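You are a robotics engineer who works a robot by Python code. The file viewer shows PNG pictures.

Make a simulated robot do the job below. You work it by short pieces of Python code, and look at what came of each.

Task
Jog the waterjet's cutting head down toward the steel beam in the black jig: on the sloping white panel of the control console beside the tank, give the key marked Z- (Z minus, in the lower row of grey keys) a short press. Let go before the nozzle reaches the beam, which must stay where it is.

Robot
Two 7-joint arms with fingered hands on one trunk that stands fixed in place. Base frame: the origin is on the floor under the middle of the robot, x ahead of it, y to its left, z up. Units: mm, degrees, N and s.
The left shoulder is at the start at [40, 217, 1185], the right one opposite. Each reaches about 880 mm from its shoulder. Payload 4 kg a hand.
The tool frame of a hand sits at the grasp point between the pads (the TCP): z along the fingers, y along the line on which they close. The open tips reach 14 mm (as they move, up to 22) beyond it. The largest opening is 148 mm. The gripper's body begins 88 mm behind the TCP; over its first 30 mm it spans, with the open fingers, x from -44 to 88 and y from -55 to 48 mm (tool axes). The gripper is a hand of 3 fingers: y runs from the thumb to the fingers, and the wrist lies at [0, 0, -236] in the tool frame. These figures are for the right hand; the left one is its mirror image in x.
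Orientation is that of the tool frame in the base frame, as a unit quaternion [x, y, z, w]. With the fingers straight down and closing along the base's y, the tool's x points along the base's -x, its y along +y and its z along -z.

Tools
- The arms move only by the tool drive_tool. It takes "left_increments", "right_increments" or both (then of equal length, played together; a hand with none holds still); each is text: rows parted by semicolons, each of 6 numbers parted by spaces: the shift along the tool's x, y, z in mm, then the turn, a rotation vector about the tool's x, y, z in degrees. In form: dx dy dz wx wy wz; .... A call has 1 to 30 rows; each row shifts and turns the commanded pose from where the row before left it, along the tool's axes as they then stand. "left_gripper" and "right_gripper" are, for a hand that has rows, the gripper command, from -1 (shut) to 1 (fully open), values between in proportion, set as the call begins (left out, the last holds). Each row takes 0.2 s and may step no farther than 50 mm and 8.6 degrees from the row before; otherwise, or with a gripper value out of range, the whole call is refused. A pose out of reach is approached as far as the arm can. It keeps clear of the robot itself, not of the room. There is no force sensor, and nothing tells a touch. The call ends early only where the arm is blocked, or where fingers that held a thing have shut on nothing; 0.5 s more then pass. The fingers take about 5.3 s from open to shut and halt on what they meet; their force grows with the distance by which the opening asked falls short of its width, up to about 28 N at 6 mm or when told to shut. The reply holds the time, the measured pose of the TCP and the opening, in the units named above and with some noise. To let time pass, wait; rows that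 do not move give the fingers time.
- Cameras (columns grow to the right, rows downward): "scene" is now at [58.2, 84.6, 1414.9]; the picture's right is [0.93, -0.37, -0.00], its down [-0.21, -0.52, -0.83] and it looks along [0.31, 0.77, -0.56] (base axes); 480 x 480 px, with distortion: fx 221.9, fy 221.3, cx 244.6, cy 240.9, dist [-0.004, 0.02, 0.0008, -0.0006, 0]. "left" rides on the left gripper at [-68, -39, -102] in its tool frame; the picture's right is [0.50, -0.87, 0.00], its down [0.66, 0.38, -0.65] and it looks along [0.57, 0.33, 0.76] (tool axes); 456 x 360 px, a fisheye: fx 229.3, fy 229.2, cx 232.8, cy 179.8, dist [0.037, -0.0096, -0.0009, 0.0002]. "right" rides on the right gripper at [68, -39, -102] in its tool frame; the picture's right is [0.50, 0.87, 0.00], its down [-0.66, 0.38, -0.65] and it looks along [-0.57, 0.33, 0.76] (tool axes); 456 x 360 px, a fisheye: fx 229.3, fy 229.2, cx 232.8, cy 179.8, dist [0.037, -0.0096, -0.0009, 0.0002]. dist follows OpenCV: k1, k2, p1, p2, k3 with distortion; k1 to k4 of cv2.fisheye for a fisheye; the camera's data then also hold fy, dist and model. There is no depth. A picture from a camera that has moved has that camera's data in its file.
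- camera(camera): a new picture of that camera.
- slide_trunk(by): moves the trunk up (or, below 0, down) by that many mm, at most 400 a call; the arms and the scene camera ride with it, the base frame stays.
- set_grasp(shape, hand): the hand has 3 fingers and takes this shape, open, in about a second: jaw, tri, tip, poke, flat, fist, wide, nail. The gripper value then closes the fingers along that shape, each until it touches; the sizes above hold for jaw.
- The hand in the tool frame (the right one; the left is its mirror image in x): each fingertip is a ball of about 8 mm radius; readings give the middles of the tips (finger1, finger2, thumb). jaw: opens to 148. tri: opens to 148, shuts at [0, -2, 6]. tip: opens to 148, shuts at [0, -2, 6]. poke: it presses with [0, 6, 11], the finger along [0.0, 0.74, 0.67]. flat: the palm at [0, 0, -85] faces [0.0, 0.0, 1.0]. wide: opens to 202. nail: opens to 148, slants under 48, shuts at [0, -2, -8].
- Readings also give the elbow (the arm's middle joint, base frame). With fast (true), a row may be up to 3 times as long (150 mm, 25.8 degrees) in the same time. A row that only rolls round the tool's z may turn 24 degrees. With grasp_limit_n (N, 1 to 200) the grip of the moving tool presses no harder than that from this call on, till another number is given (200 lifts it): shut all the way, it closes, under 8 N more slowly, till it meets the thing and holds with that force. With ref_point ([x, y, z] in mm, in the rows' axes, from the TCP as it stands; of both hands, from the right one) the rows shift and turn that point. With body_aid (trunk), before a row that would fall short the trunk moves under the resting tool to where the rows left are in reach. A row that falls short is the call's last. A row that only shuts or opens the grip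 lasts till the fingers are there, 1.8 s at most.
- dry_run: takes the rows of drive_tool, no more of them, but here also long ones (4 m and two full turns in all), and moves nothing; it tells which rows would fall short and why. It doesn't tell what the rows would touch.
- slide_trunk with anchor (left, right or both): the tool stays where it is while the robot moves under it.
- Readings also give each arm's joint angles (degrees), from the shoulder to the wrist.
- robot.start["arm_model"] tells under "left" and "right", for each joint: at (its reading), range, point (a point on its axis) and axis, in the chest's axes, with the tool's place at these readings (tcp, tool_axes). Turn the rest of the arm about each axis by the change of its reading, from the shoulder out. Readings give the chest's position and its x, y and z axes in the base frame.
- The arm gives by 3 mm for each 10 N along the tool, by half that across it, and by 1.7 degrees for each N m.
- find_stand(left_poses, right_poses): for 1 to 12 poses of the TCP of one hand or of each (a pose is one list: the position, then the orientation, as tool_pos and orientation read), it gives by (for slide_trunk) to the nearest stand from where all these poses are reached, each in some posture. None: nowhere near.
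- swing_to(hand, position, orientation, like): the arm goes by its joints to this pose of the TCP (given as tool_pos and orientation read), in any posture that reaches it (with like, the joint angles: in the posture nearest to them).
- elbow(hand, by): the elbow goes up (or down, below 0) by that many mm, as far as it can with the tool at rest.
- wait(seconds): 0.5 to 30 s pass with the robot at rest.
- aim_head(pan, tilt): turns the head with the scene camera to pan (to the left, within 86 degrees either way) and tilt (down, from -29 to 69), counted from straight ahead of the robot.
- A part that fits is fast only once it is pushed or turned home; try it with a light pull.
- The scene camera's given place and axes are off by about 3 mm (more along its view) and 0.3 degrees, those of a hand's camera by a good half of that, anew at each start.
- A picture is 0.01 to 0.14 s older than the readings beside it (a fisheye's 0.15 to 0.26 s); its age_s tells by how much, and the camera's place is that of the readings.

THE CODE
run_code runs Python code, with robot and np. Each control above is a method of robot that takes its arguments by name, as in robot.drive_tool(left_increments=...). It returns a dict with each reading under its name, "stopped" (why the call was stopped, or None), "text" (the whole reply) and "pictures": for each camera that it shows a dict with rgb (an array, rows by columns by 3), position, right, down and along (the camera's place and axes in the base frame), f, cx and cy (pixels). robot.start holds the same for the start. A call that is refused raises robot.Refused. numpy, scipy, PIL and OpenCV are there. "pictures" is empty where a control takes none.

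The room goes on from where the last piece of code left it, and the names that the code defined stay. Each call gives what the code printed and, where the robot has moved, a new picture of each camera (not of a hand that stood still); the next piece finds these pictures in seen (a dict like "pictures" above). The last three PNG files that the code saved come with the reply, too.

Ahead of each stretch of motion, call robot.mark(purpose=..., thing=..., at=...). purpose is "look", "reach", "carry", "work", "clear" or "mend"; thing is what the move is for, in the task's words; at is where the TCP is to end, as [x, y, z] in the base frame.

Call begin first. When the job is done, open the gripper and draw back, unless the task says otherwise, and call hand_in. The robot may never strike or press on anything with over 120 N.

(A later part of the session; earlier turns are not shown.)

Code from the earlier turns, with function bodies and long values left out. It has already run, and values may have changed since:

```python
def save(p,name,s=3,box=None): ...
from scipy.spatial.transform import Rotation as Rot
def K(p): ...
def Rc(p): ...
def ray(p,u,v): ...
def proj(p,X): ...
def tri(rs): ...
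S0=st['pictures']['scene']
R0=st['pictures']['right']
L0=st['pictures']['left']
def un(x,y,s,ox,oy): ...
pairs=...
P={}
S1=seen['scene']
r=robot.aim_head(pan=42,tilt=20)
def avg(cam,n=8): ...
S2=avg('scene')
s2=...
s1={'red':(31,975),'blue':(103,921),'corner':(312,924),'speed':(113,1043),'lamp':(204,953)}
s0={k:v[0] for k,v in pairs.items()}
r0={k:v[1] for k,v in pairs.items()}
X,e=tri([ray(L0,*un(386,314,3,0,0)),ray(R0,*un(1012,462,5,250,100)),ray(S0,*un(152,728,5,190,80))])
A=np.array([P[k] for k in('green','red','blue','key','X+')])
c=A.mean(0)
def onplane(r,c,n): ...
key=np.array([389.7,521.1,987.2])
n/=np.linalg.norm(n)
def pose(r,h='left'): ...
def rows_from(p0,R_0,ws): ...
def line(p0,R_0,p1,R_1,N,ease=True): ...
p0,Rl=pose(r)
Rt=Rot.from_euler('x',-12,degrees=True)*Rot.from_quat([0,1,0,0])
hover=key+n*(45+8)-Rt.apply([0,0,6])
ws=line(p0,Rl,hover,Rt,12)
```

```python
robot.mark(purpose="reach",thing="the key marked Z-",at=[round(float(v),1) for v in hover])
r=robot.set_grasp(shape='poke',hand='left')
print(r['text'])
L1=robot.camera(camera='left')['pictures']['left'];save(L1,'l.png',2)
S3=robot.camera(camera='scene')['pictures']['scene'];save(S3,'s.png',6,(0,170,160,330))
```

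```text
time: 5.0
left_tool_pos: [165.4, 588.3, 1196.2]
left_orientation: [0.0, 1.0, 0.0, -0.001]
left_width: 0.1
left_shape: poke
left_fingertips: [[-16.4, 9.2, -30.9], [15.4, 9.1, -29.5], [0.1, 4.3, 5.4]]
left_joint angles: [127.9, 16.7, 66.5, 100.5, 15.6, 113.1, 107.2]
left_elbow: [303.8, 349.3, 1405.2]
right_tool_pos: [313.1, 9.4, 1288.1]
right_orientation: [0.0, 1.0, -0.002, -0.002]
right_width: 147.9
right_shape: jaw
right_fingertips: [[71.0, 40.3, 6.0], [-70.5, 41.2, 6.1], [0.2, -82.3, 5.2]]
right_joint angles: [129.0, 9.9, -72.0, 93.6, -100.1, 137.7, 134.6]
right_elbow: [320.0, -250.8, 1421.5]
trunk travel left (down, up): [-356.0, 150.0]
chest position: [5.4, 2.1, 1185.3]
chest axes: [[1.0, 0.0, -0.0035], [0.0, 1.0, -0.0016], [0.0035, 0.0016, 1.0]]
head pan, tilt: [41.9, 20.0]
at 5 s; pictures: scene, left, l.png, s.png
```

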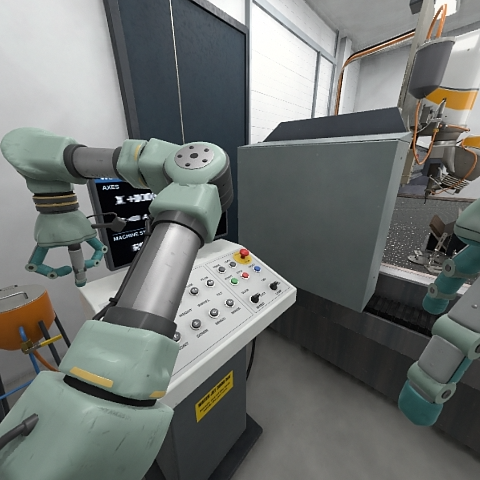

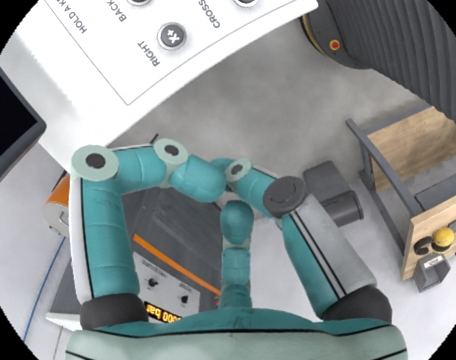

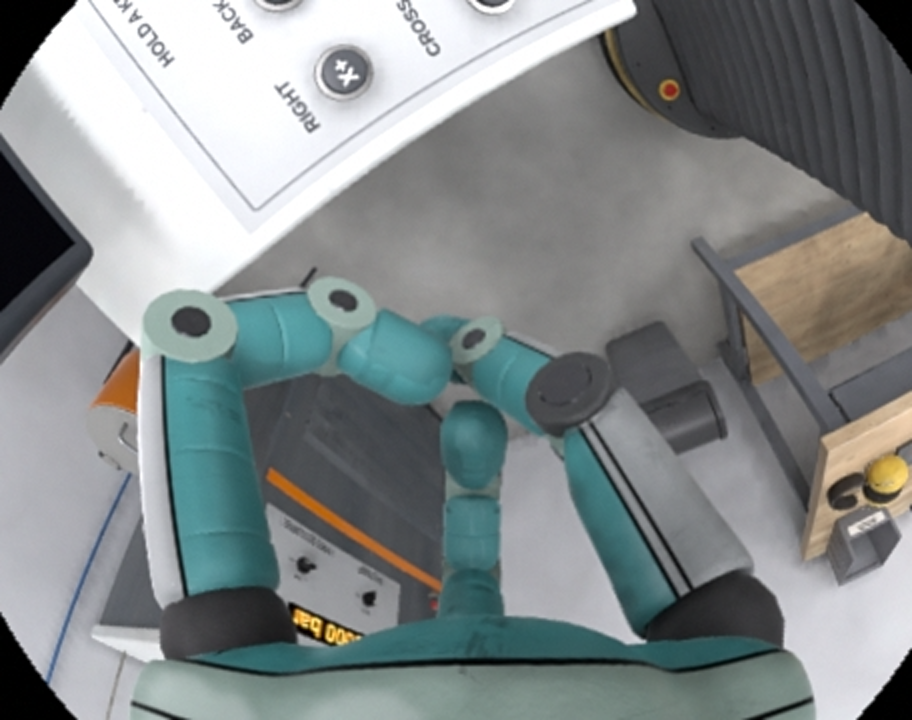

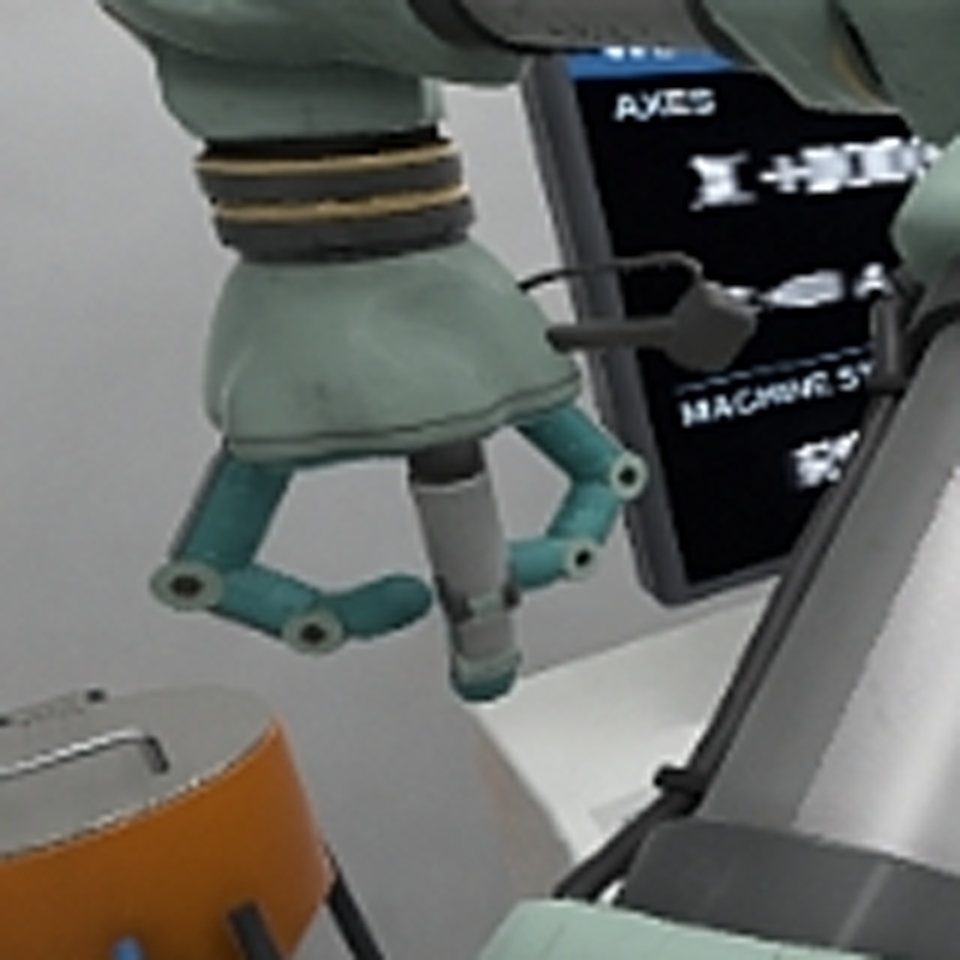

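```python
tip=np.array([0.1,4.3,5.4])
p0,Rl=pose(r)
Rt=Rl
hover=key+n*(45+8)-Rt.apply(tip)
robot.mark(purpose="reach",thing="the key marked Z-",at=[round(float(v),1) for v in hover])
# gently curved path that ends along the panel's normal
ctrl=hover+n*110
ws=[]
N=12
for i in range(1,N+1):
    t=i/N;t=t*t*(3-2*t)
    ws.append(((1-t)**2*p0+2*t*(1-t)*ctrl+t*t*hover,Rt))
rows=rows_from(p0,Rl,ws)
d=robot.dry_run(left_increments=rows)['text'];print(d)
assert 'every row is in reach' in d
r=robot.drive_tool(left_increments=rows)
print(hover,r['text'])
L2=avg('left');save(L2,'l.png',3)
S4=avg('scene');save(S4,'s.png',3)
print(proj(L2,key))
```

```text
every row is in reach
left fingertips at the last pose, as now bent (base frame): [[403.0, 508.0, 1077.0], [372.0, 508.0, 1076.0], [387.0, 504.0, 1041.0]]
[ 389.28078018  500.10438225 1042.89865029] time: 8.8
left_tool_pos: [386.4, 500.9, 1045.6]
left_orientation: [0.0, 1.0, 0.0, -0.001]
left_width: 0.1
left_shape: poke
left_fingertips: [[-16.1, 10.5, -32.4], [16.6, 10.0, -32.0], [0.6, -0.5, 5.3]]
left_joint angles: [95.0, -3.0, 77.1, 102.5, 37.0, 127.3, 123.9]
left_elbow: [401.6, 227.6, 1221.3]
right_tool_pos: [313.2, 9.3, 1288.1]
right_orientation: [0.0, 1.0, -0.002, -0.002]
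right_width: 147.9
right_shape: jaw
right_fingertips: [[71.0, 40.3, 6.0], [-70.5, 41.2, 6.1], [0.2, -82.3, 5.2]]
right_joint angles: [129.0, 9.8, -71.9, 93.7, -100.1, 137.6, 134.9]
right_elbow: [315.3, -250.1, 1423.2]
left joints allow a turn about the tool's z of: [360.0, -70.0]
trunk travel left (down, up): [-356.0, 150.0]
chest position: [5.5, 0.0, 1184.9]
chest axes: [[1.0, 0.0, -0.0043], [0.0, 1.0, -0.001], [0.0043, 0.001, 1.0]]
head pan, tilt: [41.9, 20.0]
[208.7912019  131.12243484]
at 9 s; pictures: scene, left, l.png, s.png
```

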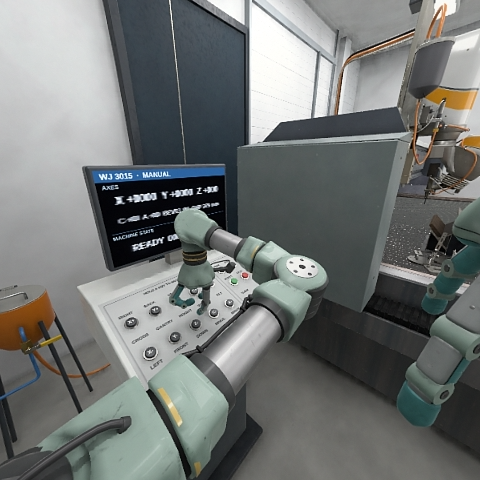

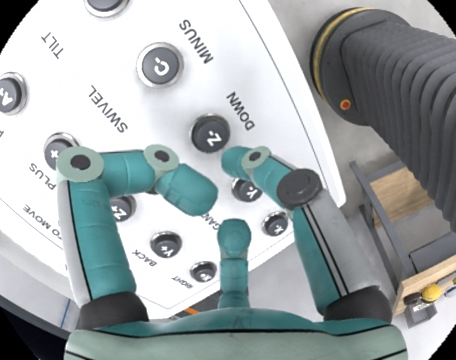

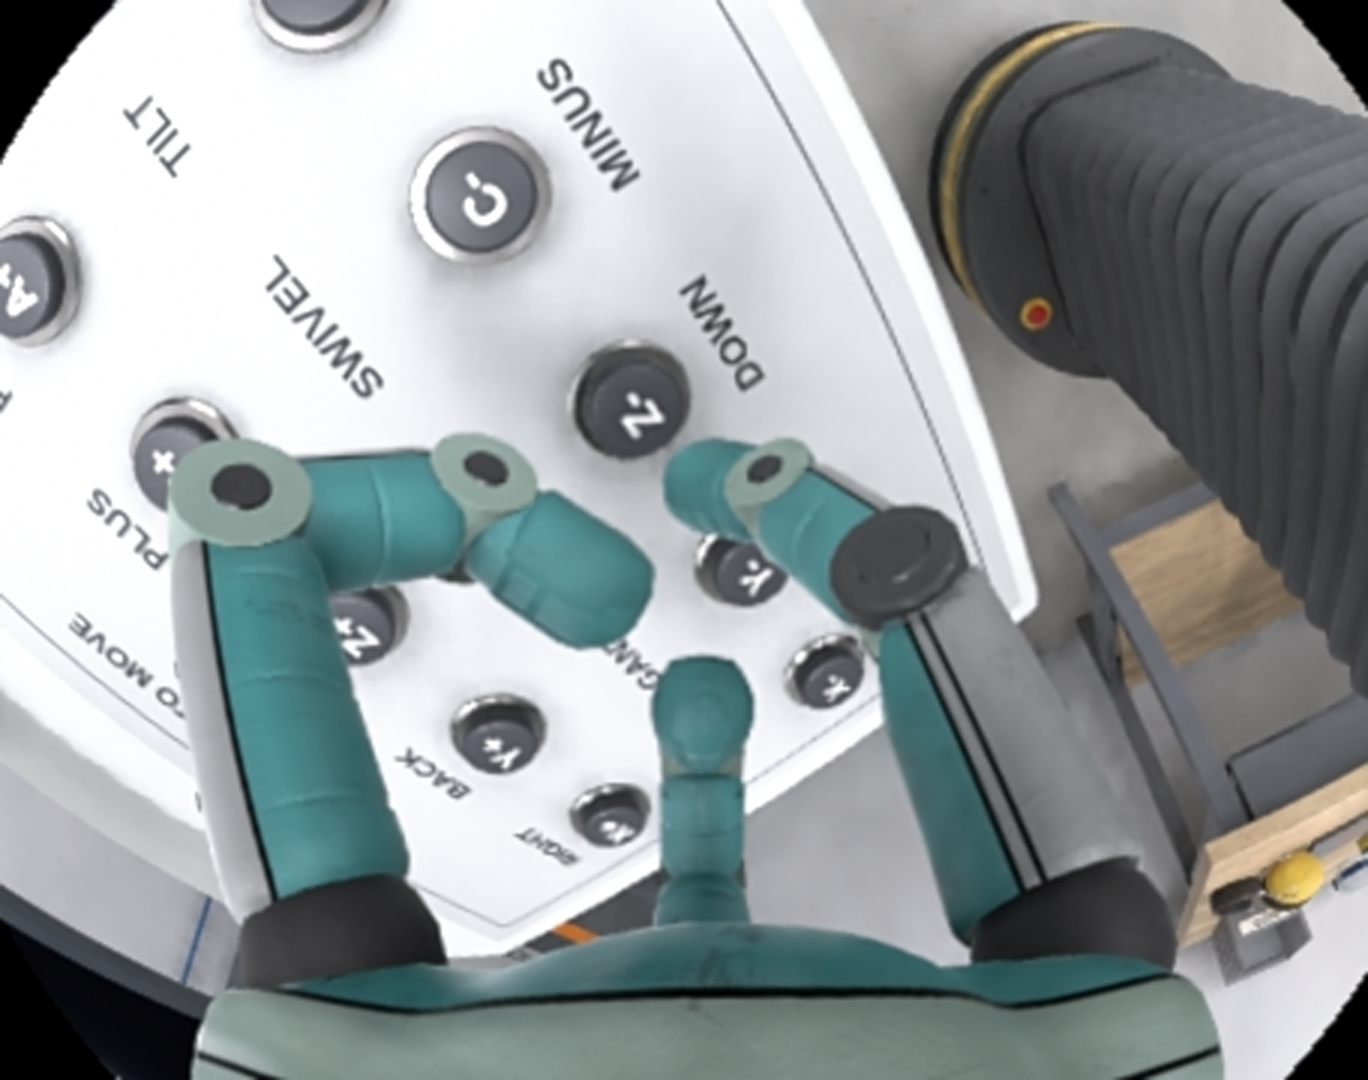

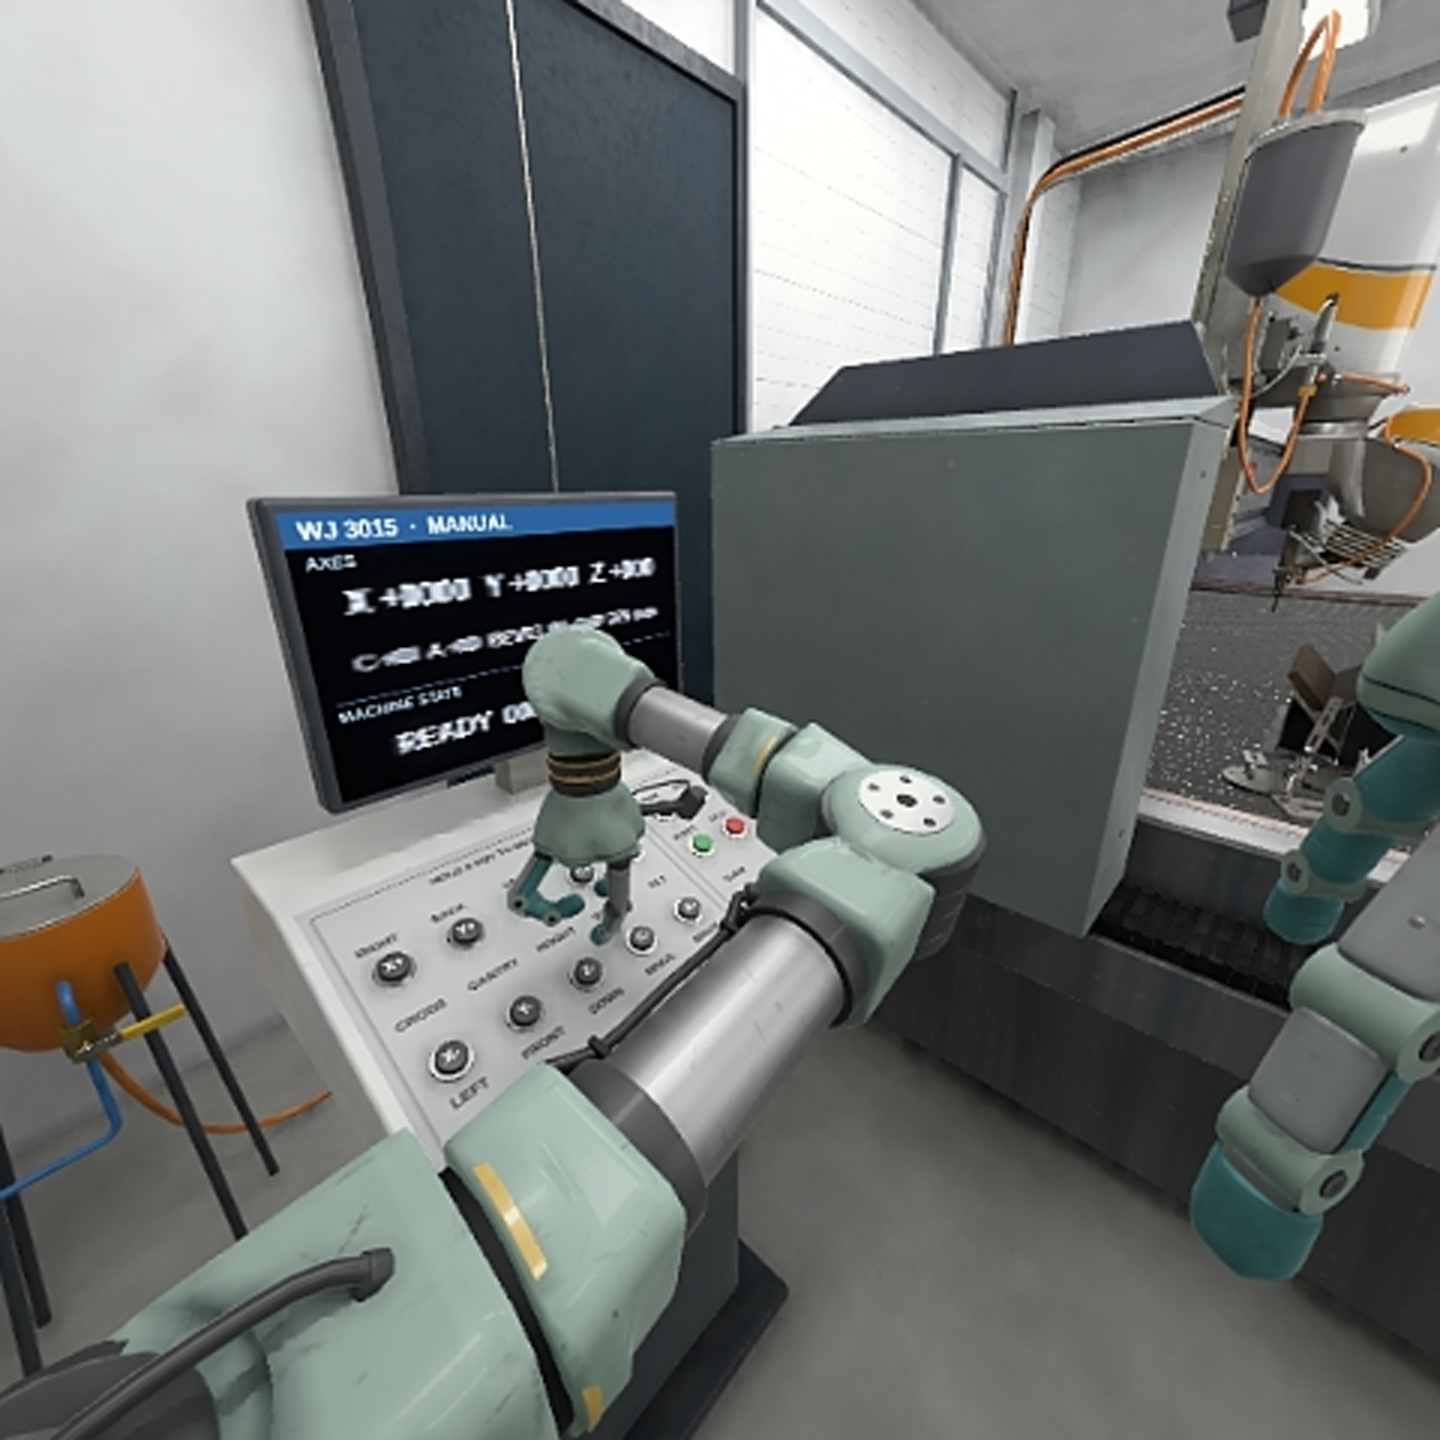

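```python
save(S4,'a.png',9,(85,160,235,275))
save(S4,'b.png',10,(115,280,245,370))
save(L2,'c.png',9,(130,35,280,185))
c=robot.camera(camera='left');print(c['text'])
print({k:v for k,v in L2.items() if k!='rgb'});print({k:v for k,v in S4.items() if k!='rgb'})
```

```text
taken
{'position': array([ 456.7,  460.8, 1148.2]), 'right': array([-0.5002, -0.8659,  0.0025]), 'down': array([-0.6536,  0.3795,  0.6548]), 'along': array([-0.5679,  0.3259, -0.7559]), 'f': 229.3, 'cx': 232.8, 'cy': 179.8, 'fy': 229.2, 'dist': array([ 0.037 , -0.0096, -0.0009,  0.0002]), 'model': 'fisheye', 'age_s': 0.159}
{'position': array([  95.5,   63.7, 1437.1]), 'right': array([ 0.6683, -0.7439, -0.0021]), 'down': array([-0.2588, -0.2298, -0.9382]), 'along': array([ 0.6975,  0.6275, -0.346 ]), 'f': 221.9, 'cx': 244.6, 'cy': 240.9, 'fy': 221.3, 'dist': array([-0.004 ,  0.02  ,  0.0008, -0.0006,  0.    ]), 'model': 'radial', 'age_s': 0.018}
at 9 s; pictures: a.png, b.png, c.png
```

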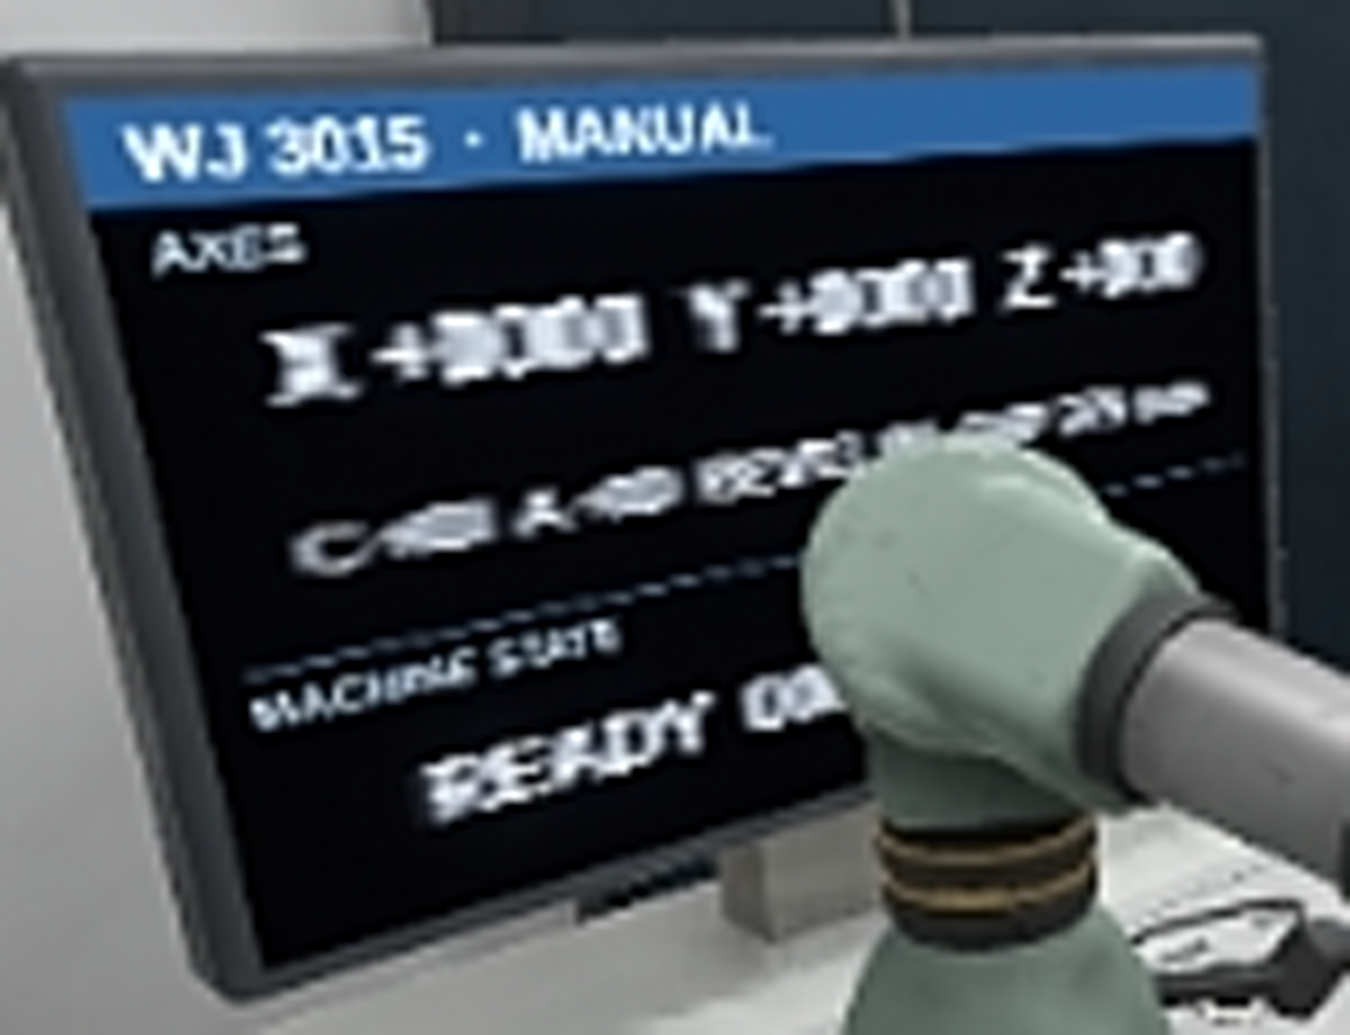

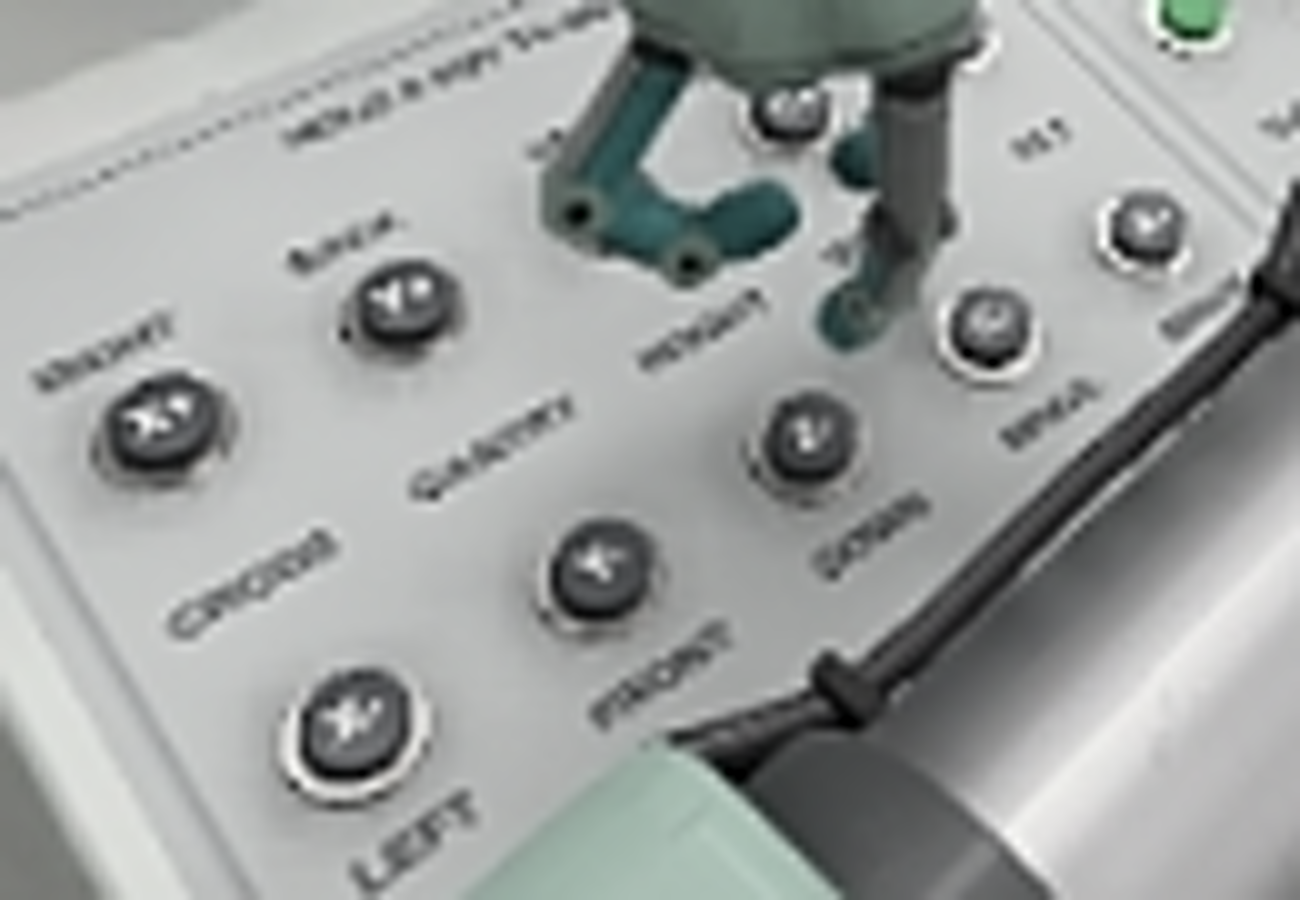

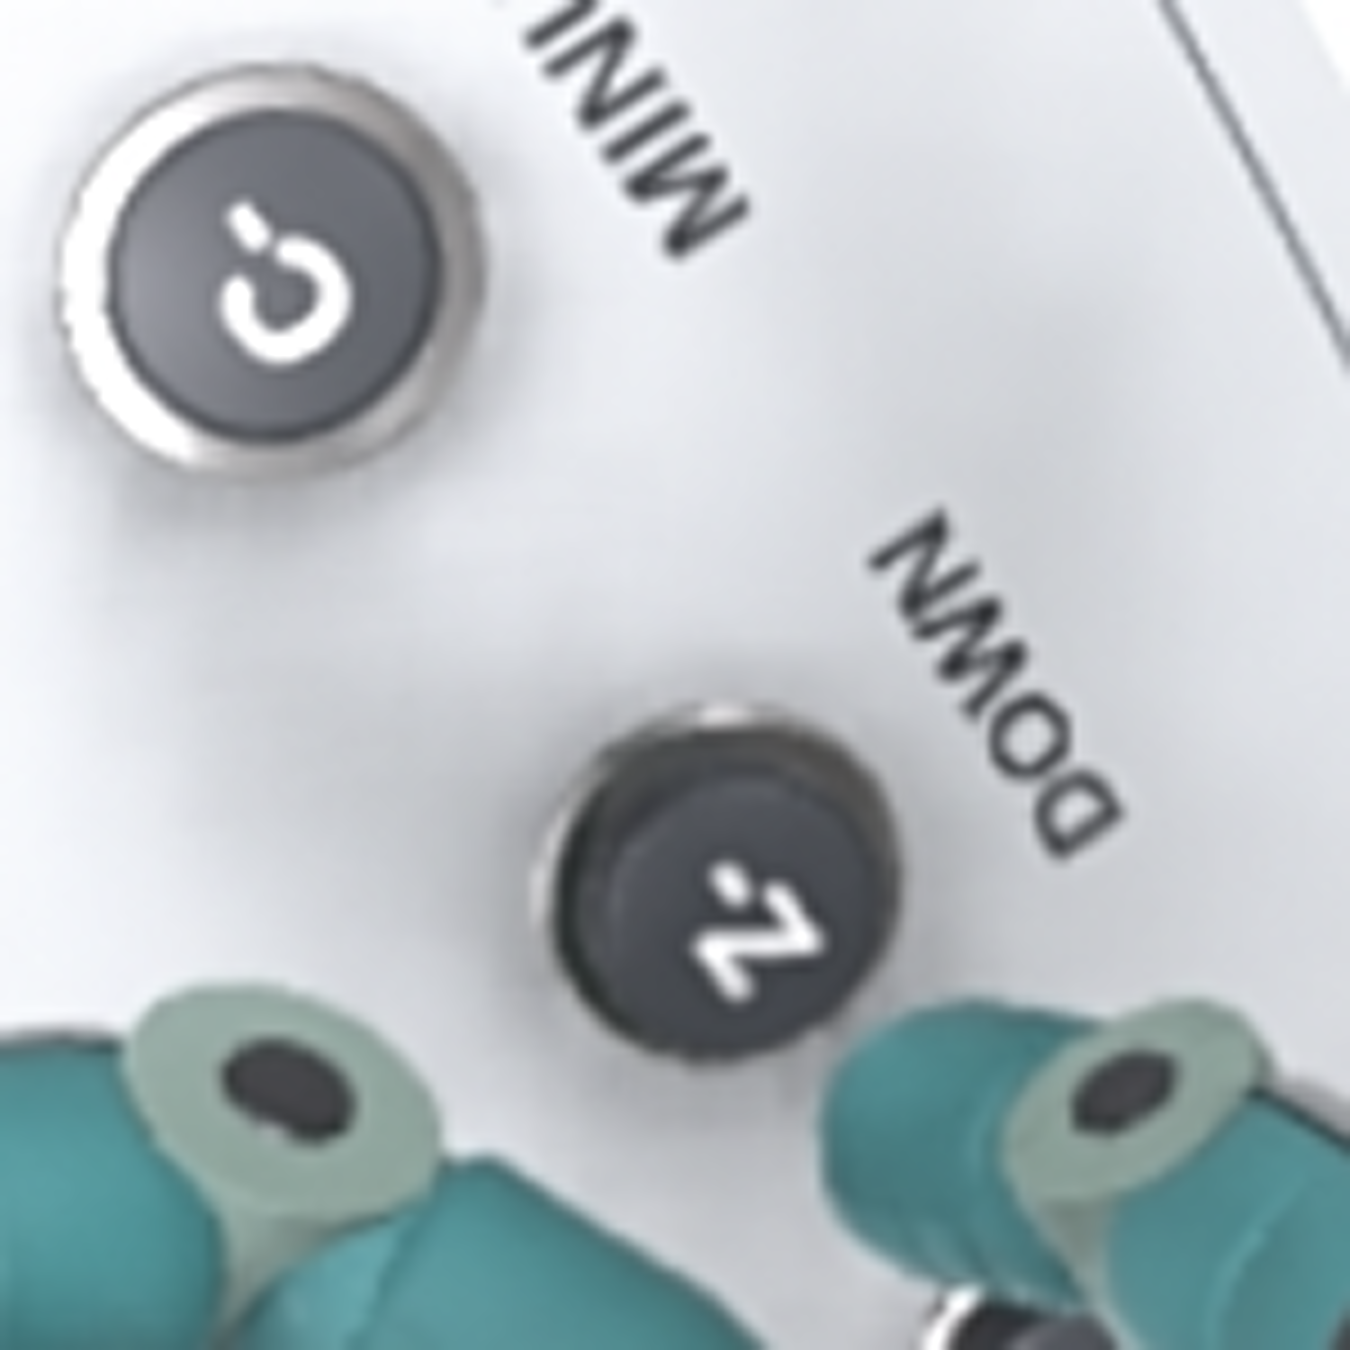

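```python
sc={'Z-':(809,434),'C-':(991,323),'Y-':(604,565),'X-':(357,720),'Y+':(408,297),'X+':(164,417)}
lc={'Z-':un(742,917,9,130,35),'C-':un(277,276,9,130,35),'Y-':un(750,574,3,0,0),'X-':un(832,682,3,0,0),'Y+':un(502,748,3,0,0),'X+':un(617,826,3,0,0)}
Q={}
for k in sc:
    Q[k],e=tri([ray(S4,*un(*sc[k],10,115,280)),ray(L2,*lc[k])]);print(k,Q[k].round(1),e)
print('X+ L0/L2',tri([ray(L0,*un(519,108,3,0,0)),ray(L2,*lc['X+'])]))
print('corner L0/L2',tri([ray(L0,*un(386,314,3,0,0)),ray(L2,*un(504,927,3,0,0))]))
A=np.array(list(Q.values()));c=A.mean(0);n2=np.linalg.svd(A-c)[2][2];n2*=np.sign(n2[2]);print(n2,(A-c)@n2)
print('tip',tri([ray(S4,*un(848,320,10,115,280)),ray(L2,*un(960,1140,9,130,35))]))
print(robot.dry_run(left_increments='0 0 0 0 0 0')['text'])
print(robot.camera(camera='left').keys())
```

```text
Z- [387.  519.  991.9] [0.9, 0.9]
C- [454.  517.9 992.2] [1.4, 1.4]
Y- [320.2 520.  991.4] [1.7, 1.7]
X- [252.4 519.9 990.7] [0.9, 0.9]
Y+ [ 320.6  615.1 1028.6] [0.3, 0.3]
X+ [ 252.6  616.3 1027.7] [0.2, 0.2]
X+ L0/L2 (array([ 247.26913224,  620.10478463, 1024.44288236]), [0.1, 0.1])
corner L0/L2 (array([ 214.00391151,  708.89250403, 1048.54421297]), [1.3, 1.3])
[-0.01132203 -0.36149196  0.93230648] [ 0.03704501 -0.08985515 -0.03154532  0.08354811  0.2244365  -0.22362915]
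tip (array([ 388.7946767 ,  497.06090109, 1042.11073372]), [0.8, 0.8])
every row is in reach
left fingertips at the last pose, as now bent (base frame): [[403.0, 509.0, 1078.0], [371.0, 509.0, 1078.0], [387.0, 499.0, 1040.0]]
dict_keys(['stopped', 'text', 'taken', 'pictures'])
at 9 s; pictures: scene
```

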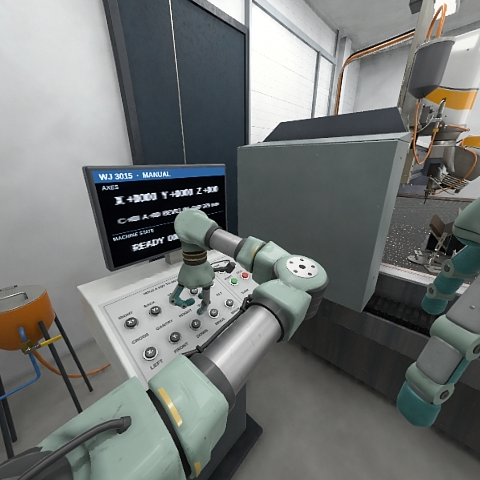

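```python
n=np.array([-0.01,-0.345,0.938]);n/=np.linalg.norm(n)
touch=hover+np.array([-2.3,18.7,-44.0])
hs=[41,29,17,8,2,-3,-6,-6,-6,6,17,22]
lat=hover-touch-n*((hover-touch)@n)
fr=[.75,.35,.08]+[0]*9
ws=[(touch+n*h+lat*f,Rt) for h,f in zip(hs,fr)]
rows=rows_from(hover,Rt,ws)
d=robot.dry_run(left_increments=rows)['text'];assert 'every row is in reach' in d
robot.mark(purpose="work",thing="the key marked Z-",at=[round(float(v),1) for v in touch-n*6])
r=robot.drive_tool(left_increments=rows)
cur=ws[-1][0]
print(cur,r['text'])
S5=avg('scene');L3=avg('left')
save(S5,'a.png',9,(85,160,235,275))
a=np.hstack([S4['rgb'][100:285,380:480],S5['rgb'][100:285,380:480]]);save({'rgb':a},'b.png',7)
save(L3,'c.png',3)
```

```text
[ 386.76066668  511.21046658 1019.54529638] time: 11.6
left_tool_pos: [384.3, 510.8, 1022.2]
left_orientation: [0.0, 1.0, 0.0, -0.001]
left_width: 0.1
left_shape: poke
left_fingertips: [[-16.1, 10.5, -32.4], [16.6, 10.0, -32.0], [0.9, -1.3, 7.5]]
left_joint angles: [92.1, -1.5, 78.3, 102.3, 41.0, 126.1, 123.9]
left_elbow: [404.7, 235.8, 1203.6]
right_tool_pos: [313.3, 8.8, 1288.5]
right_orientation: [0.0, 1.0, -0.002, -0.001]
right_width: 147.9
right_shape: jaw
right_fingertips: [[71.0, 40.3, 6.0], [-70.5, 41.2, 6.1], [0.2, -82.3, 5.2]]
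right_joint angles: [129.0, 9.8, -71.9, 93.7, -100.0, 137.7, 134.9]
right_elbow: [316.6, -252.3, 1422.5]
left joints allow a turn about the tool's z of: [360.0, -70.0]
trunk travel left (down, up): [-356.0, 150.0]
chest position: [5.3, -0.2, 1184.6]
chest axes: [[1.0, 0.0, -0.0041], [0.0, 1.0, -0.0008], [0.0041, 0.0008, 1.0]]
head pan, tilt: [41.9, 20.0]
at 12 s; pictures: scene, left, a.png, b.png, c.png
```

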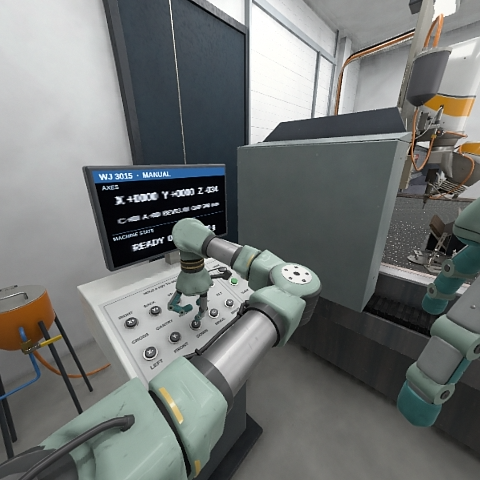

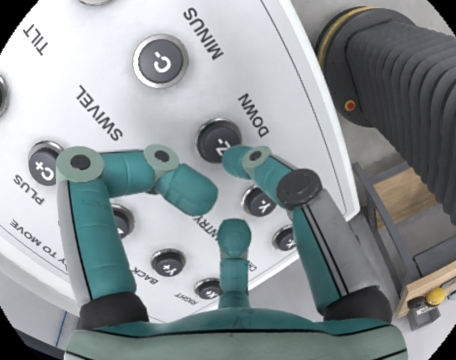

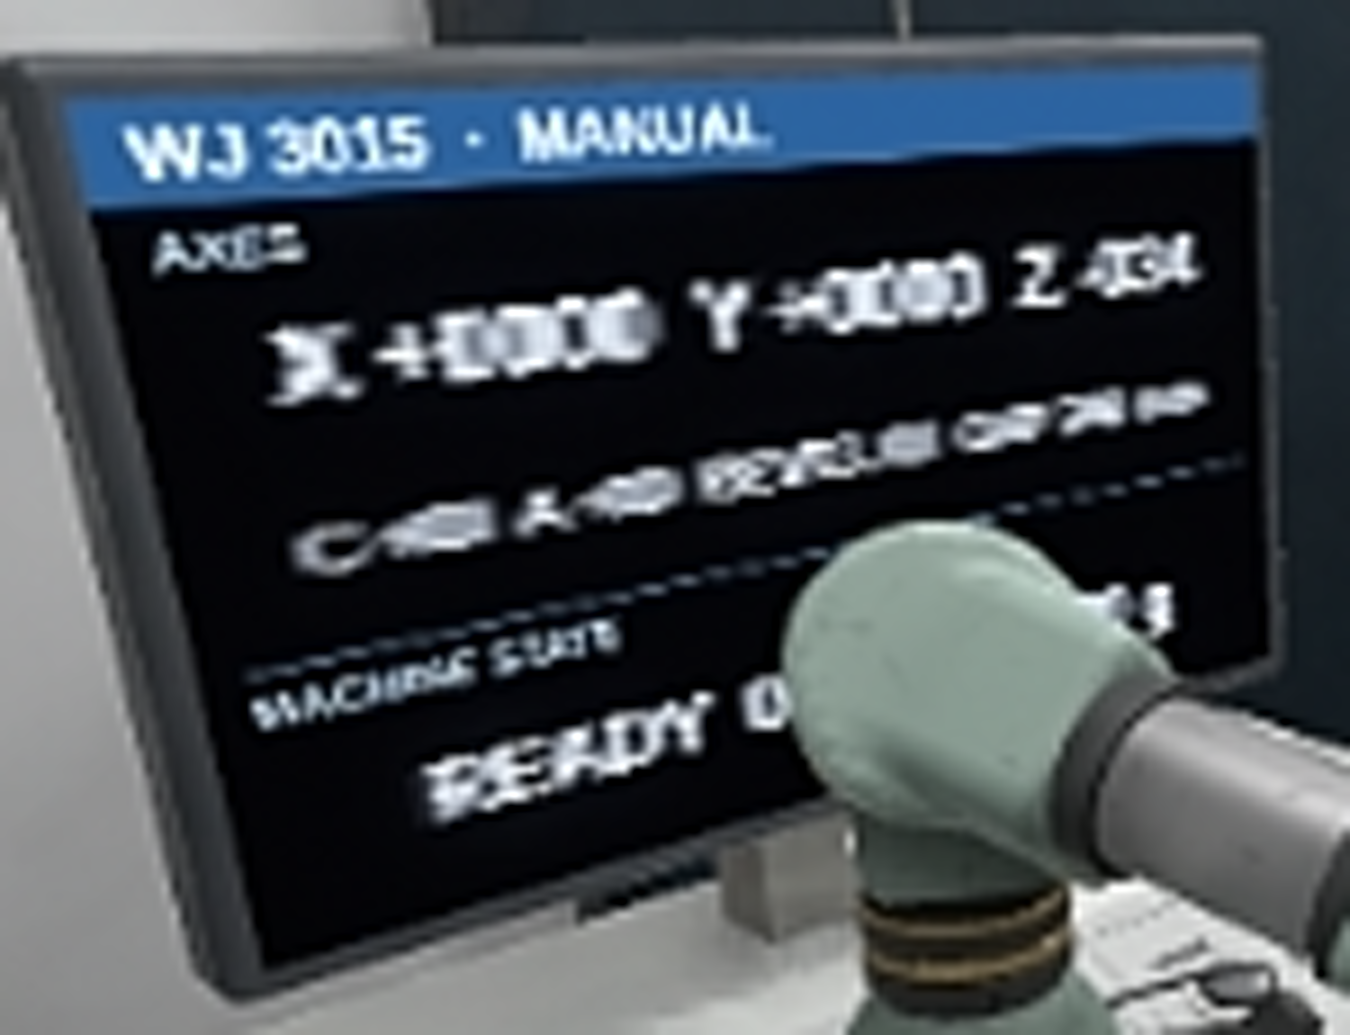

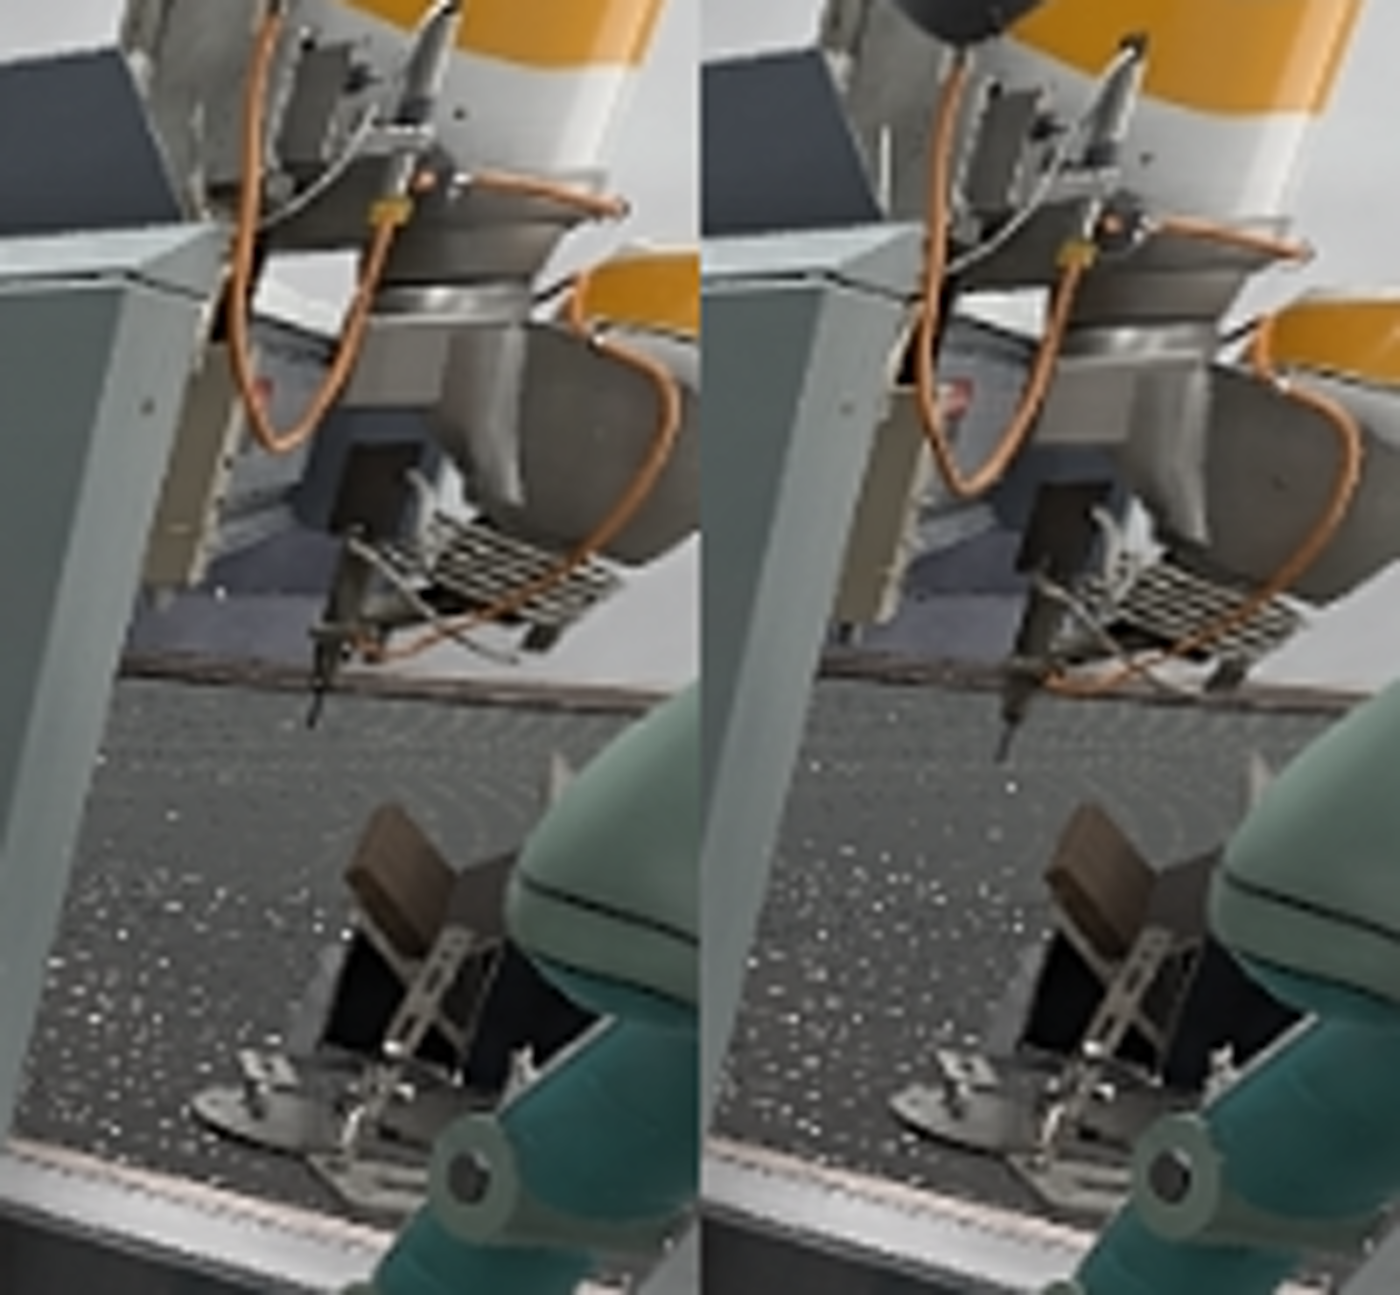

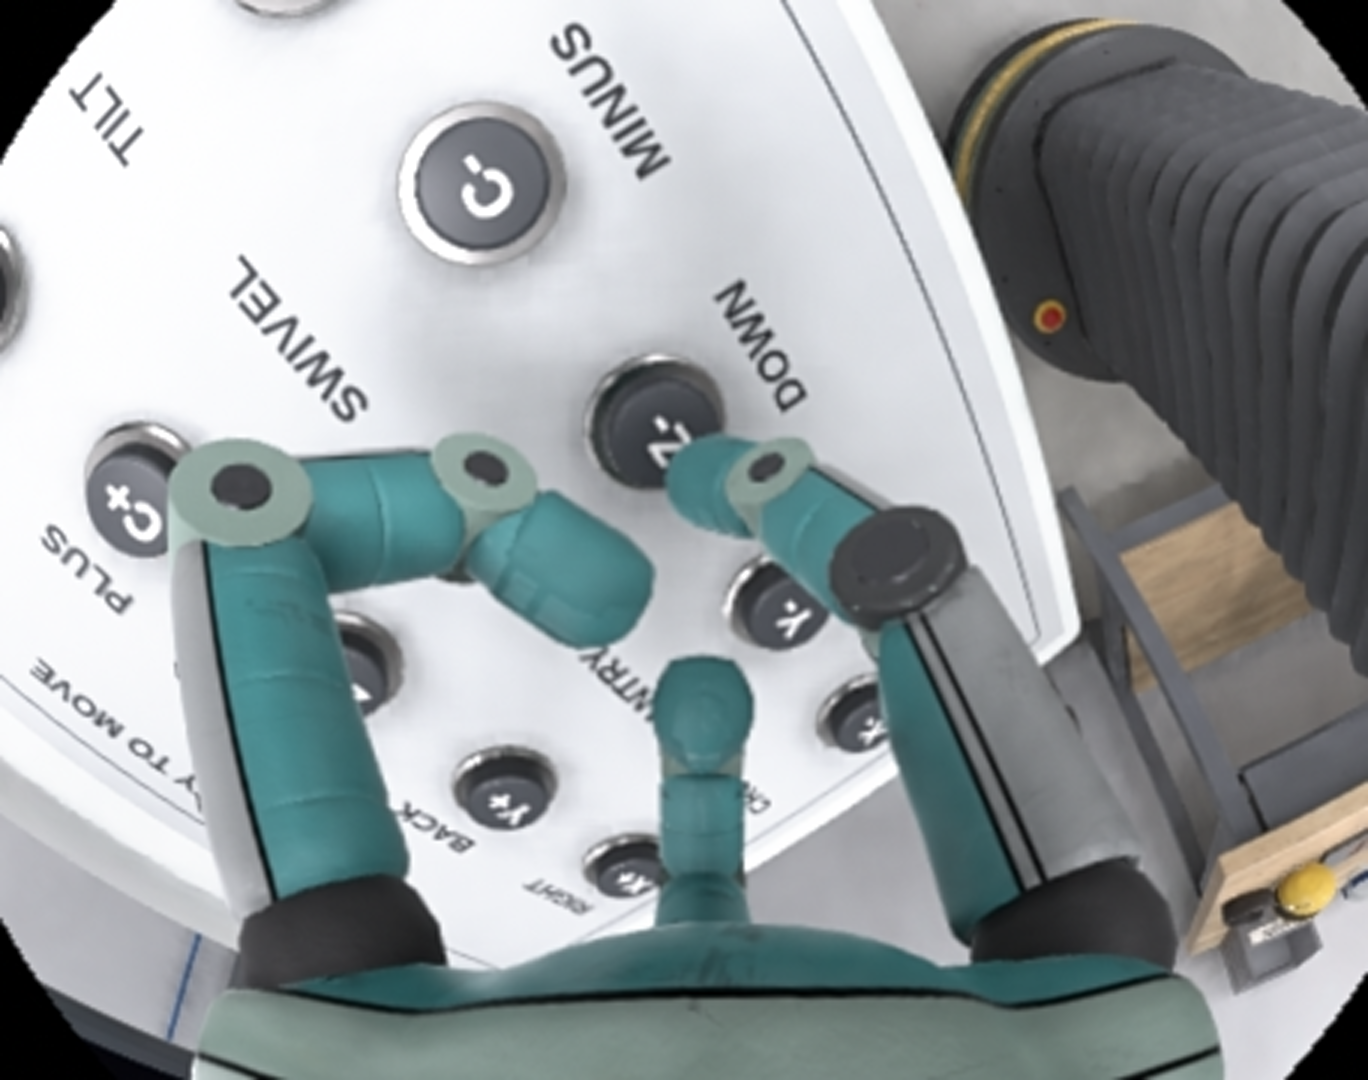

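```python
back=cur+n*150
rows=rows_from(cur,Rt,line(cur,Rt,back,Rt,7))
d=robot.dry_run(left_increments=rows)['text'];assert 'every row is in reach' in d
robot.mark(purpose="clear",thing="the key marked Z-",at=[round(float(v),1) for v in back])
r=robot.drive_tool(left_increments=rows,left_gripper=1)
print(r['stopped'])
r=robot.set_grasp(shape='jaw',hand='left')
print(r['text'])
S6=avg('scene')
save(S6,'a.png',9,(85,160,235,275))
a=np.hstack([S5['rgb'][100:285,380:480],S6['rgb'][100:285,380:480]]);save({'rgb':a},'b.png',6)
```

```text
None
time: 14.4
left_tool_pos: [382.2, 456.9, 1164.1]
left_orientation: [0.0, 1.0, 0.0, -0.001]
left_width: 146.6
left_shape: jaw
left_fingertips: [[-69.3, 39.6, 6.9], [69.1, 40.2, 5.8], [0.5, -80.3, 6.4]]
left_joint angles: [111.0, -8.9, 74.9, 99.2, 18.6, 130.6, 126.6]
left_elbow: [376.2, 189.3, 1322.8]
right_tool_pos: [313.1, 9.7, 1288.1]
right_orientation: [0.0, 1.0, -0.002, -0.002]
right_width: 147.9
right_shape: jaw
right_fingertips: [[71.0, 40.3, 6.0], [-70.5, 41.2, 6.1], [0.2, -82.3, 5.2]]
right_joint angles: [129.0, 9.8, -71.9, 93.6, -100.1, 137.6, 134.9]
right_elbow: [319.1, -252.8, 1421.5]
trunk travel left (down, up): [-356.0, 150.0]
chest position: [5.4, -0.2, 1185.0]
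chest axes: [[1.0, 0.0, -0.0043], [0.0, 1.0, -0.0009], [0.0043, 0.0009, 1.0]]
head pan, tilt: [41.9, 20.0]
at 14 s; pictures: scene, left, a.png, b.png
```

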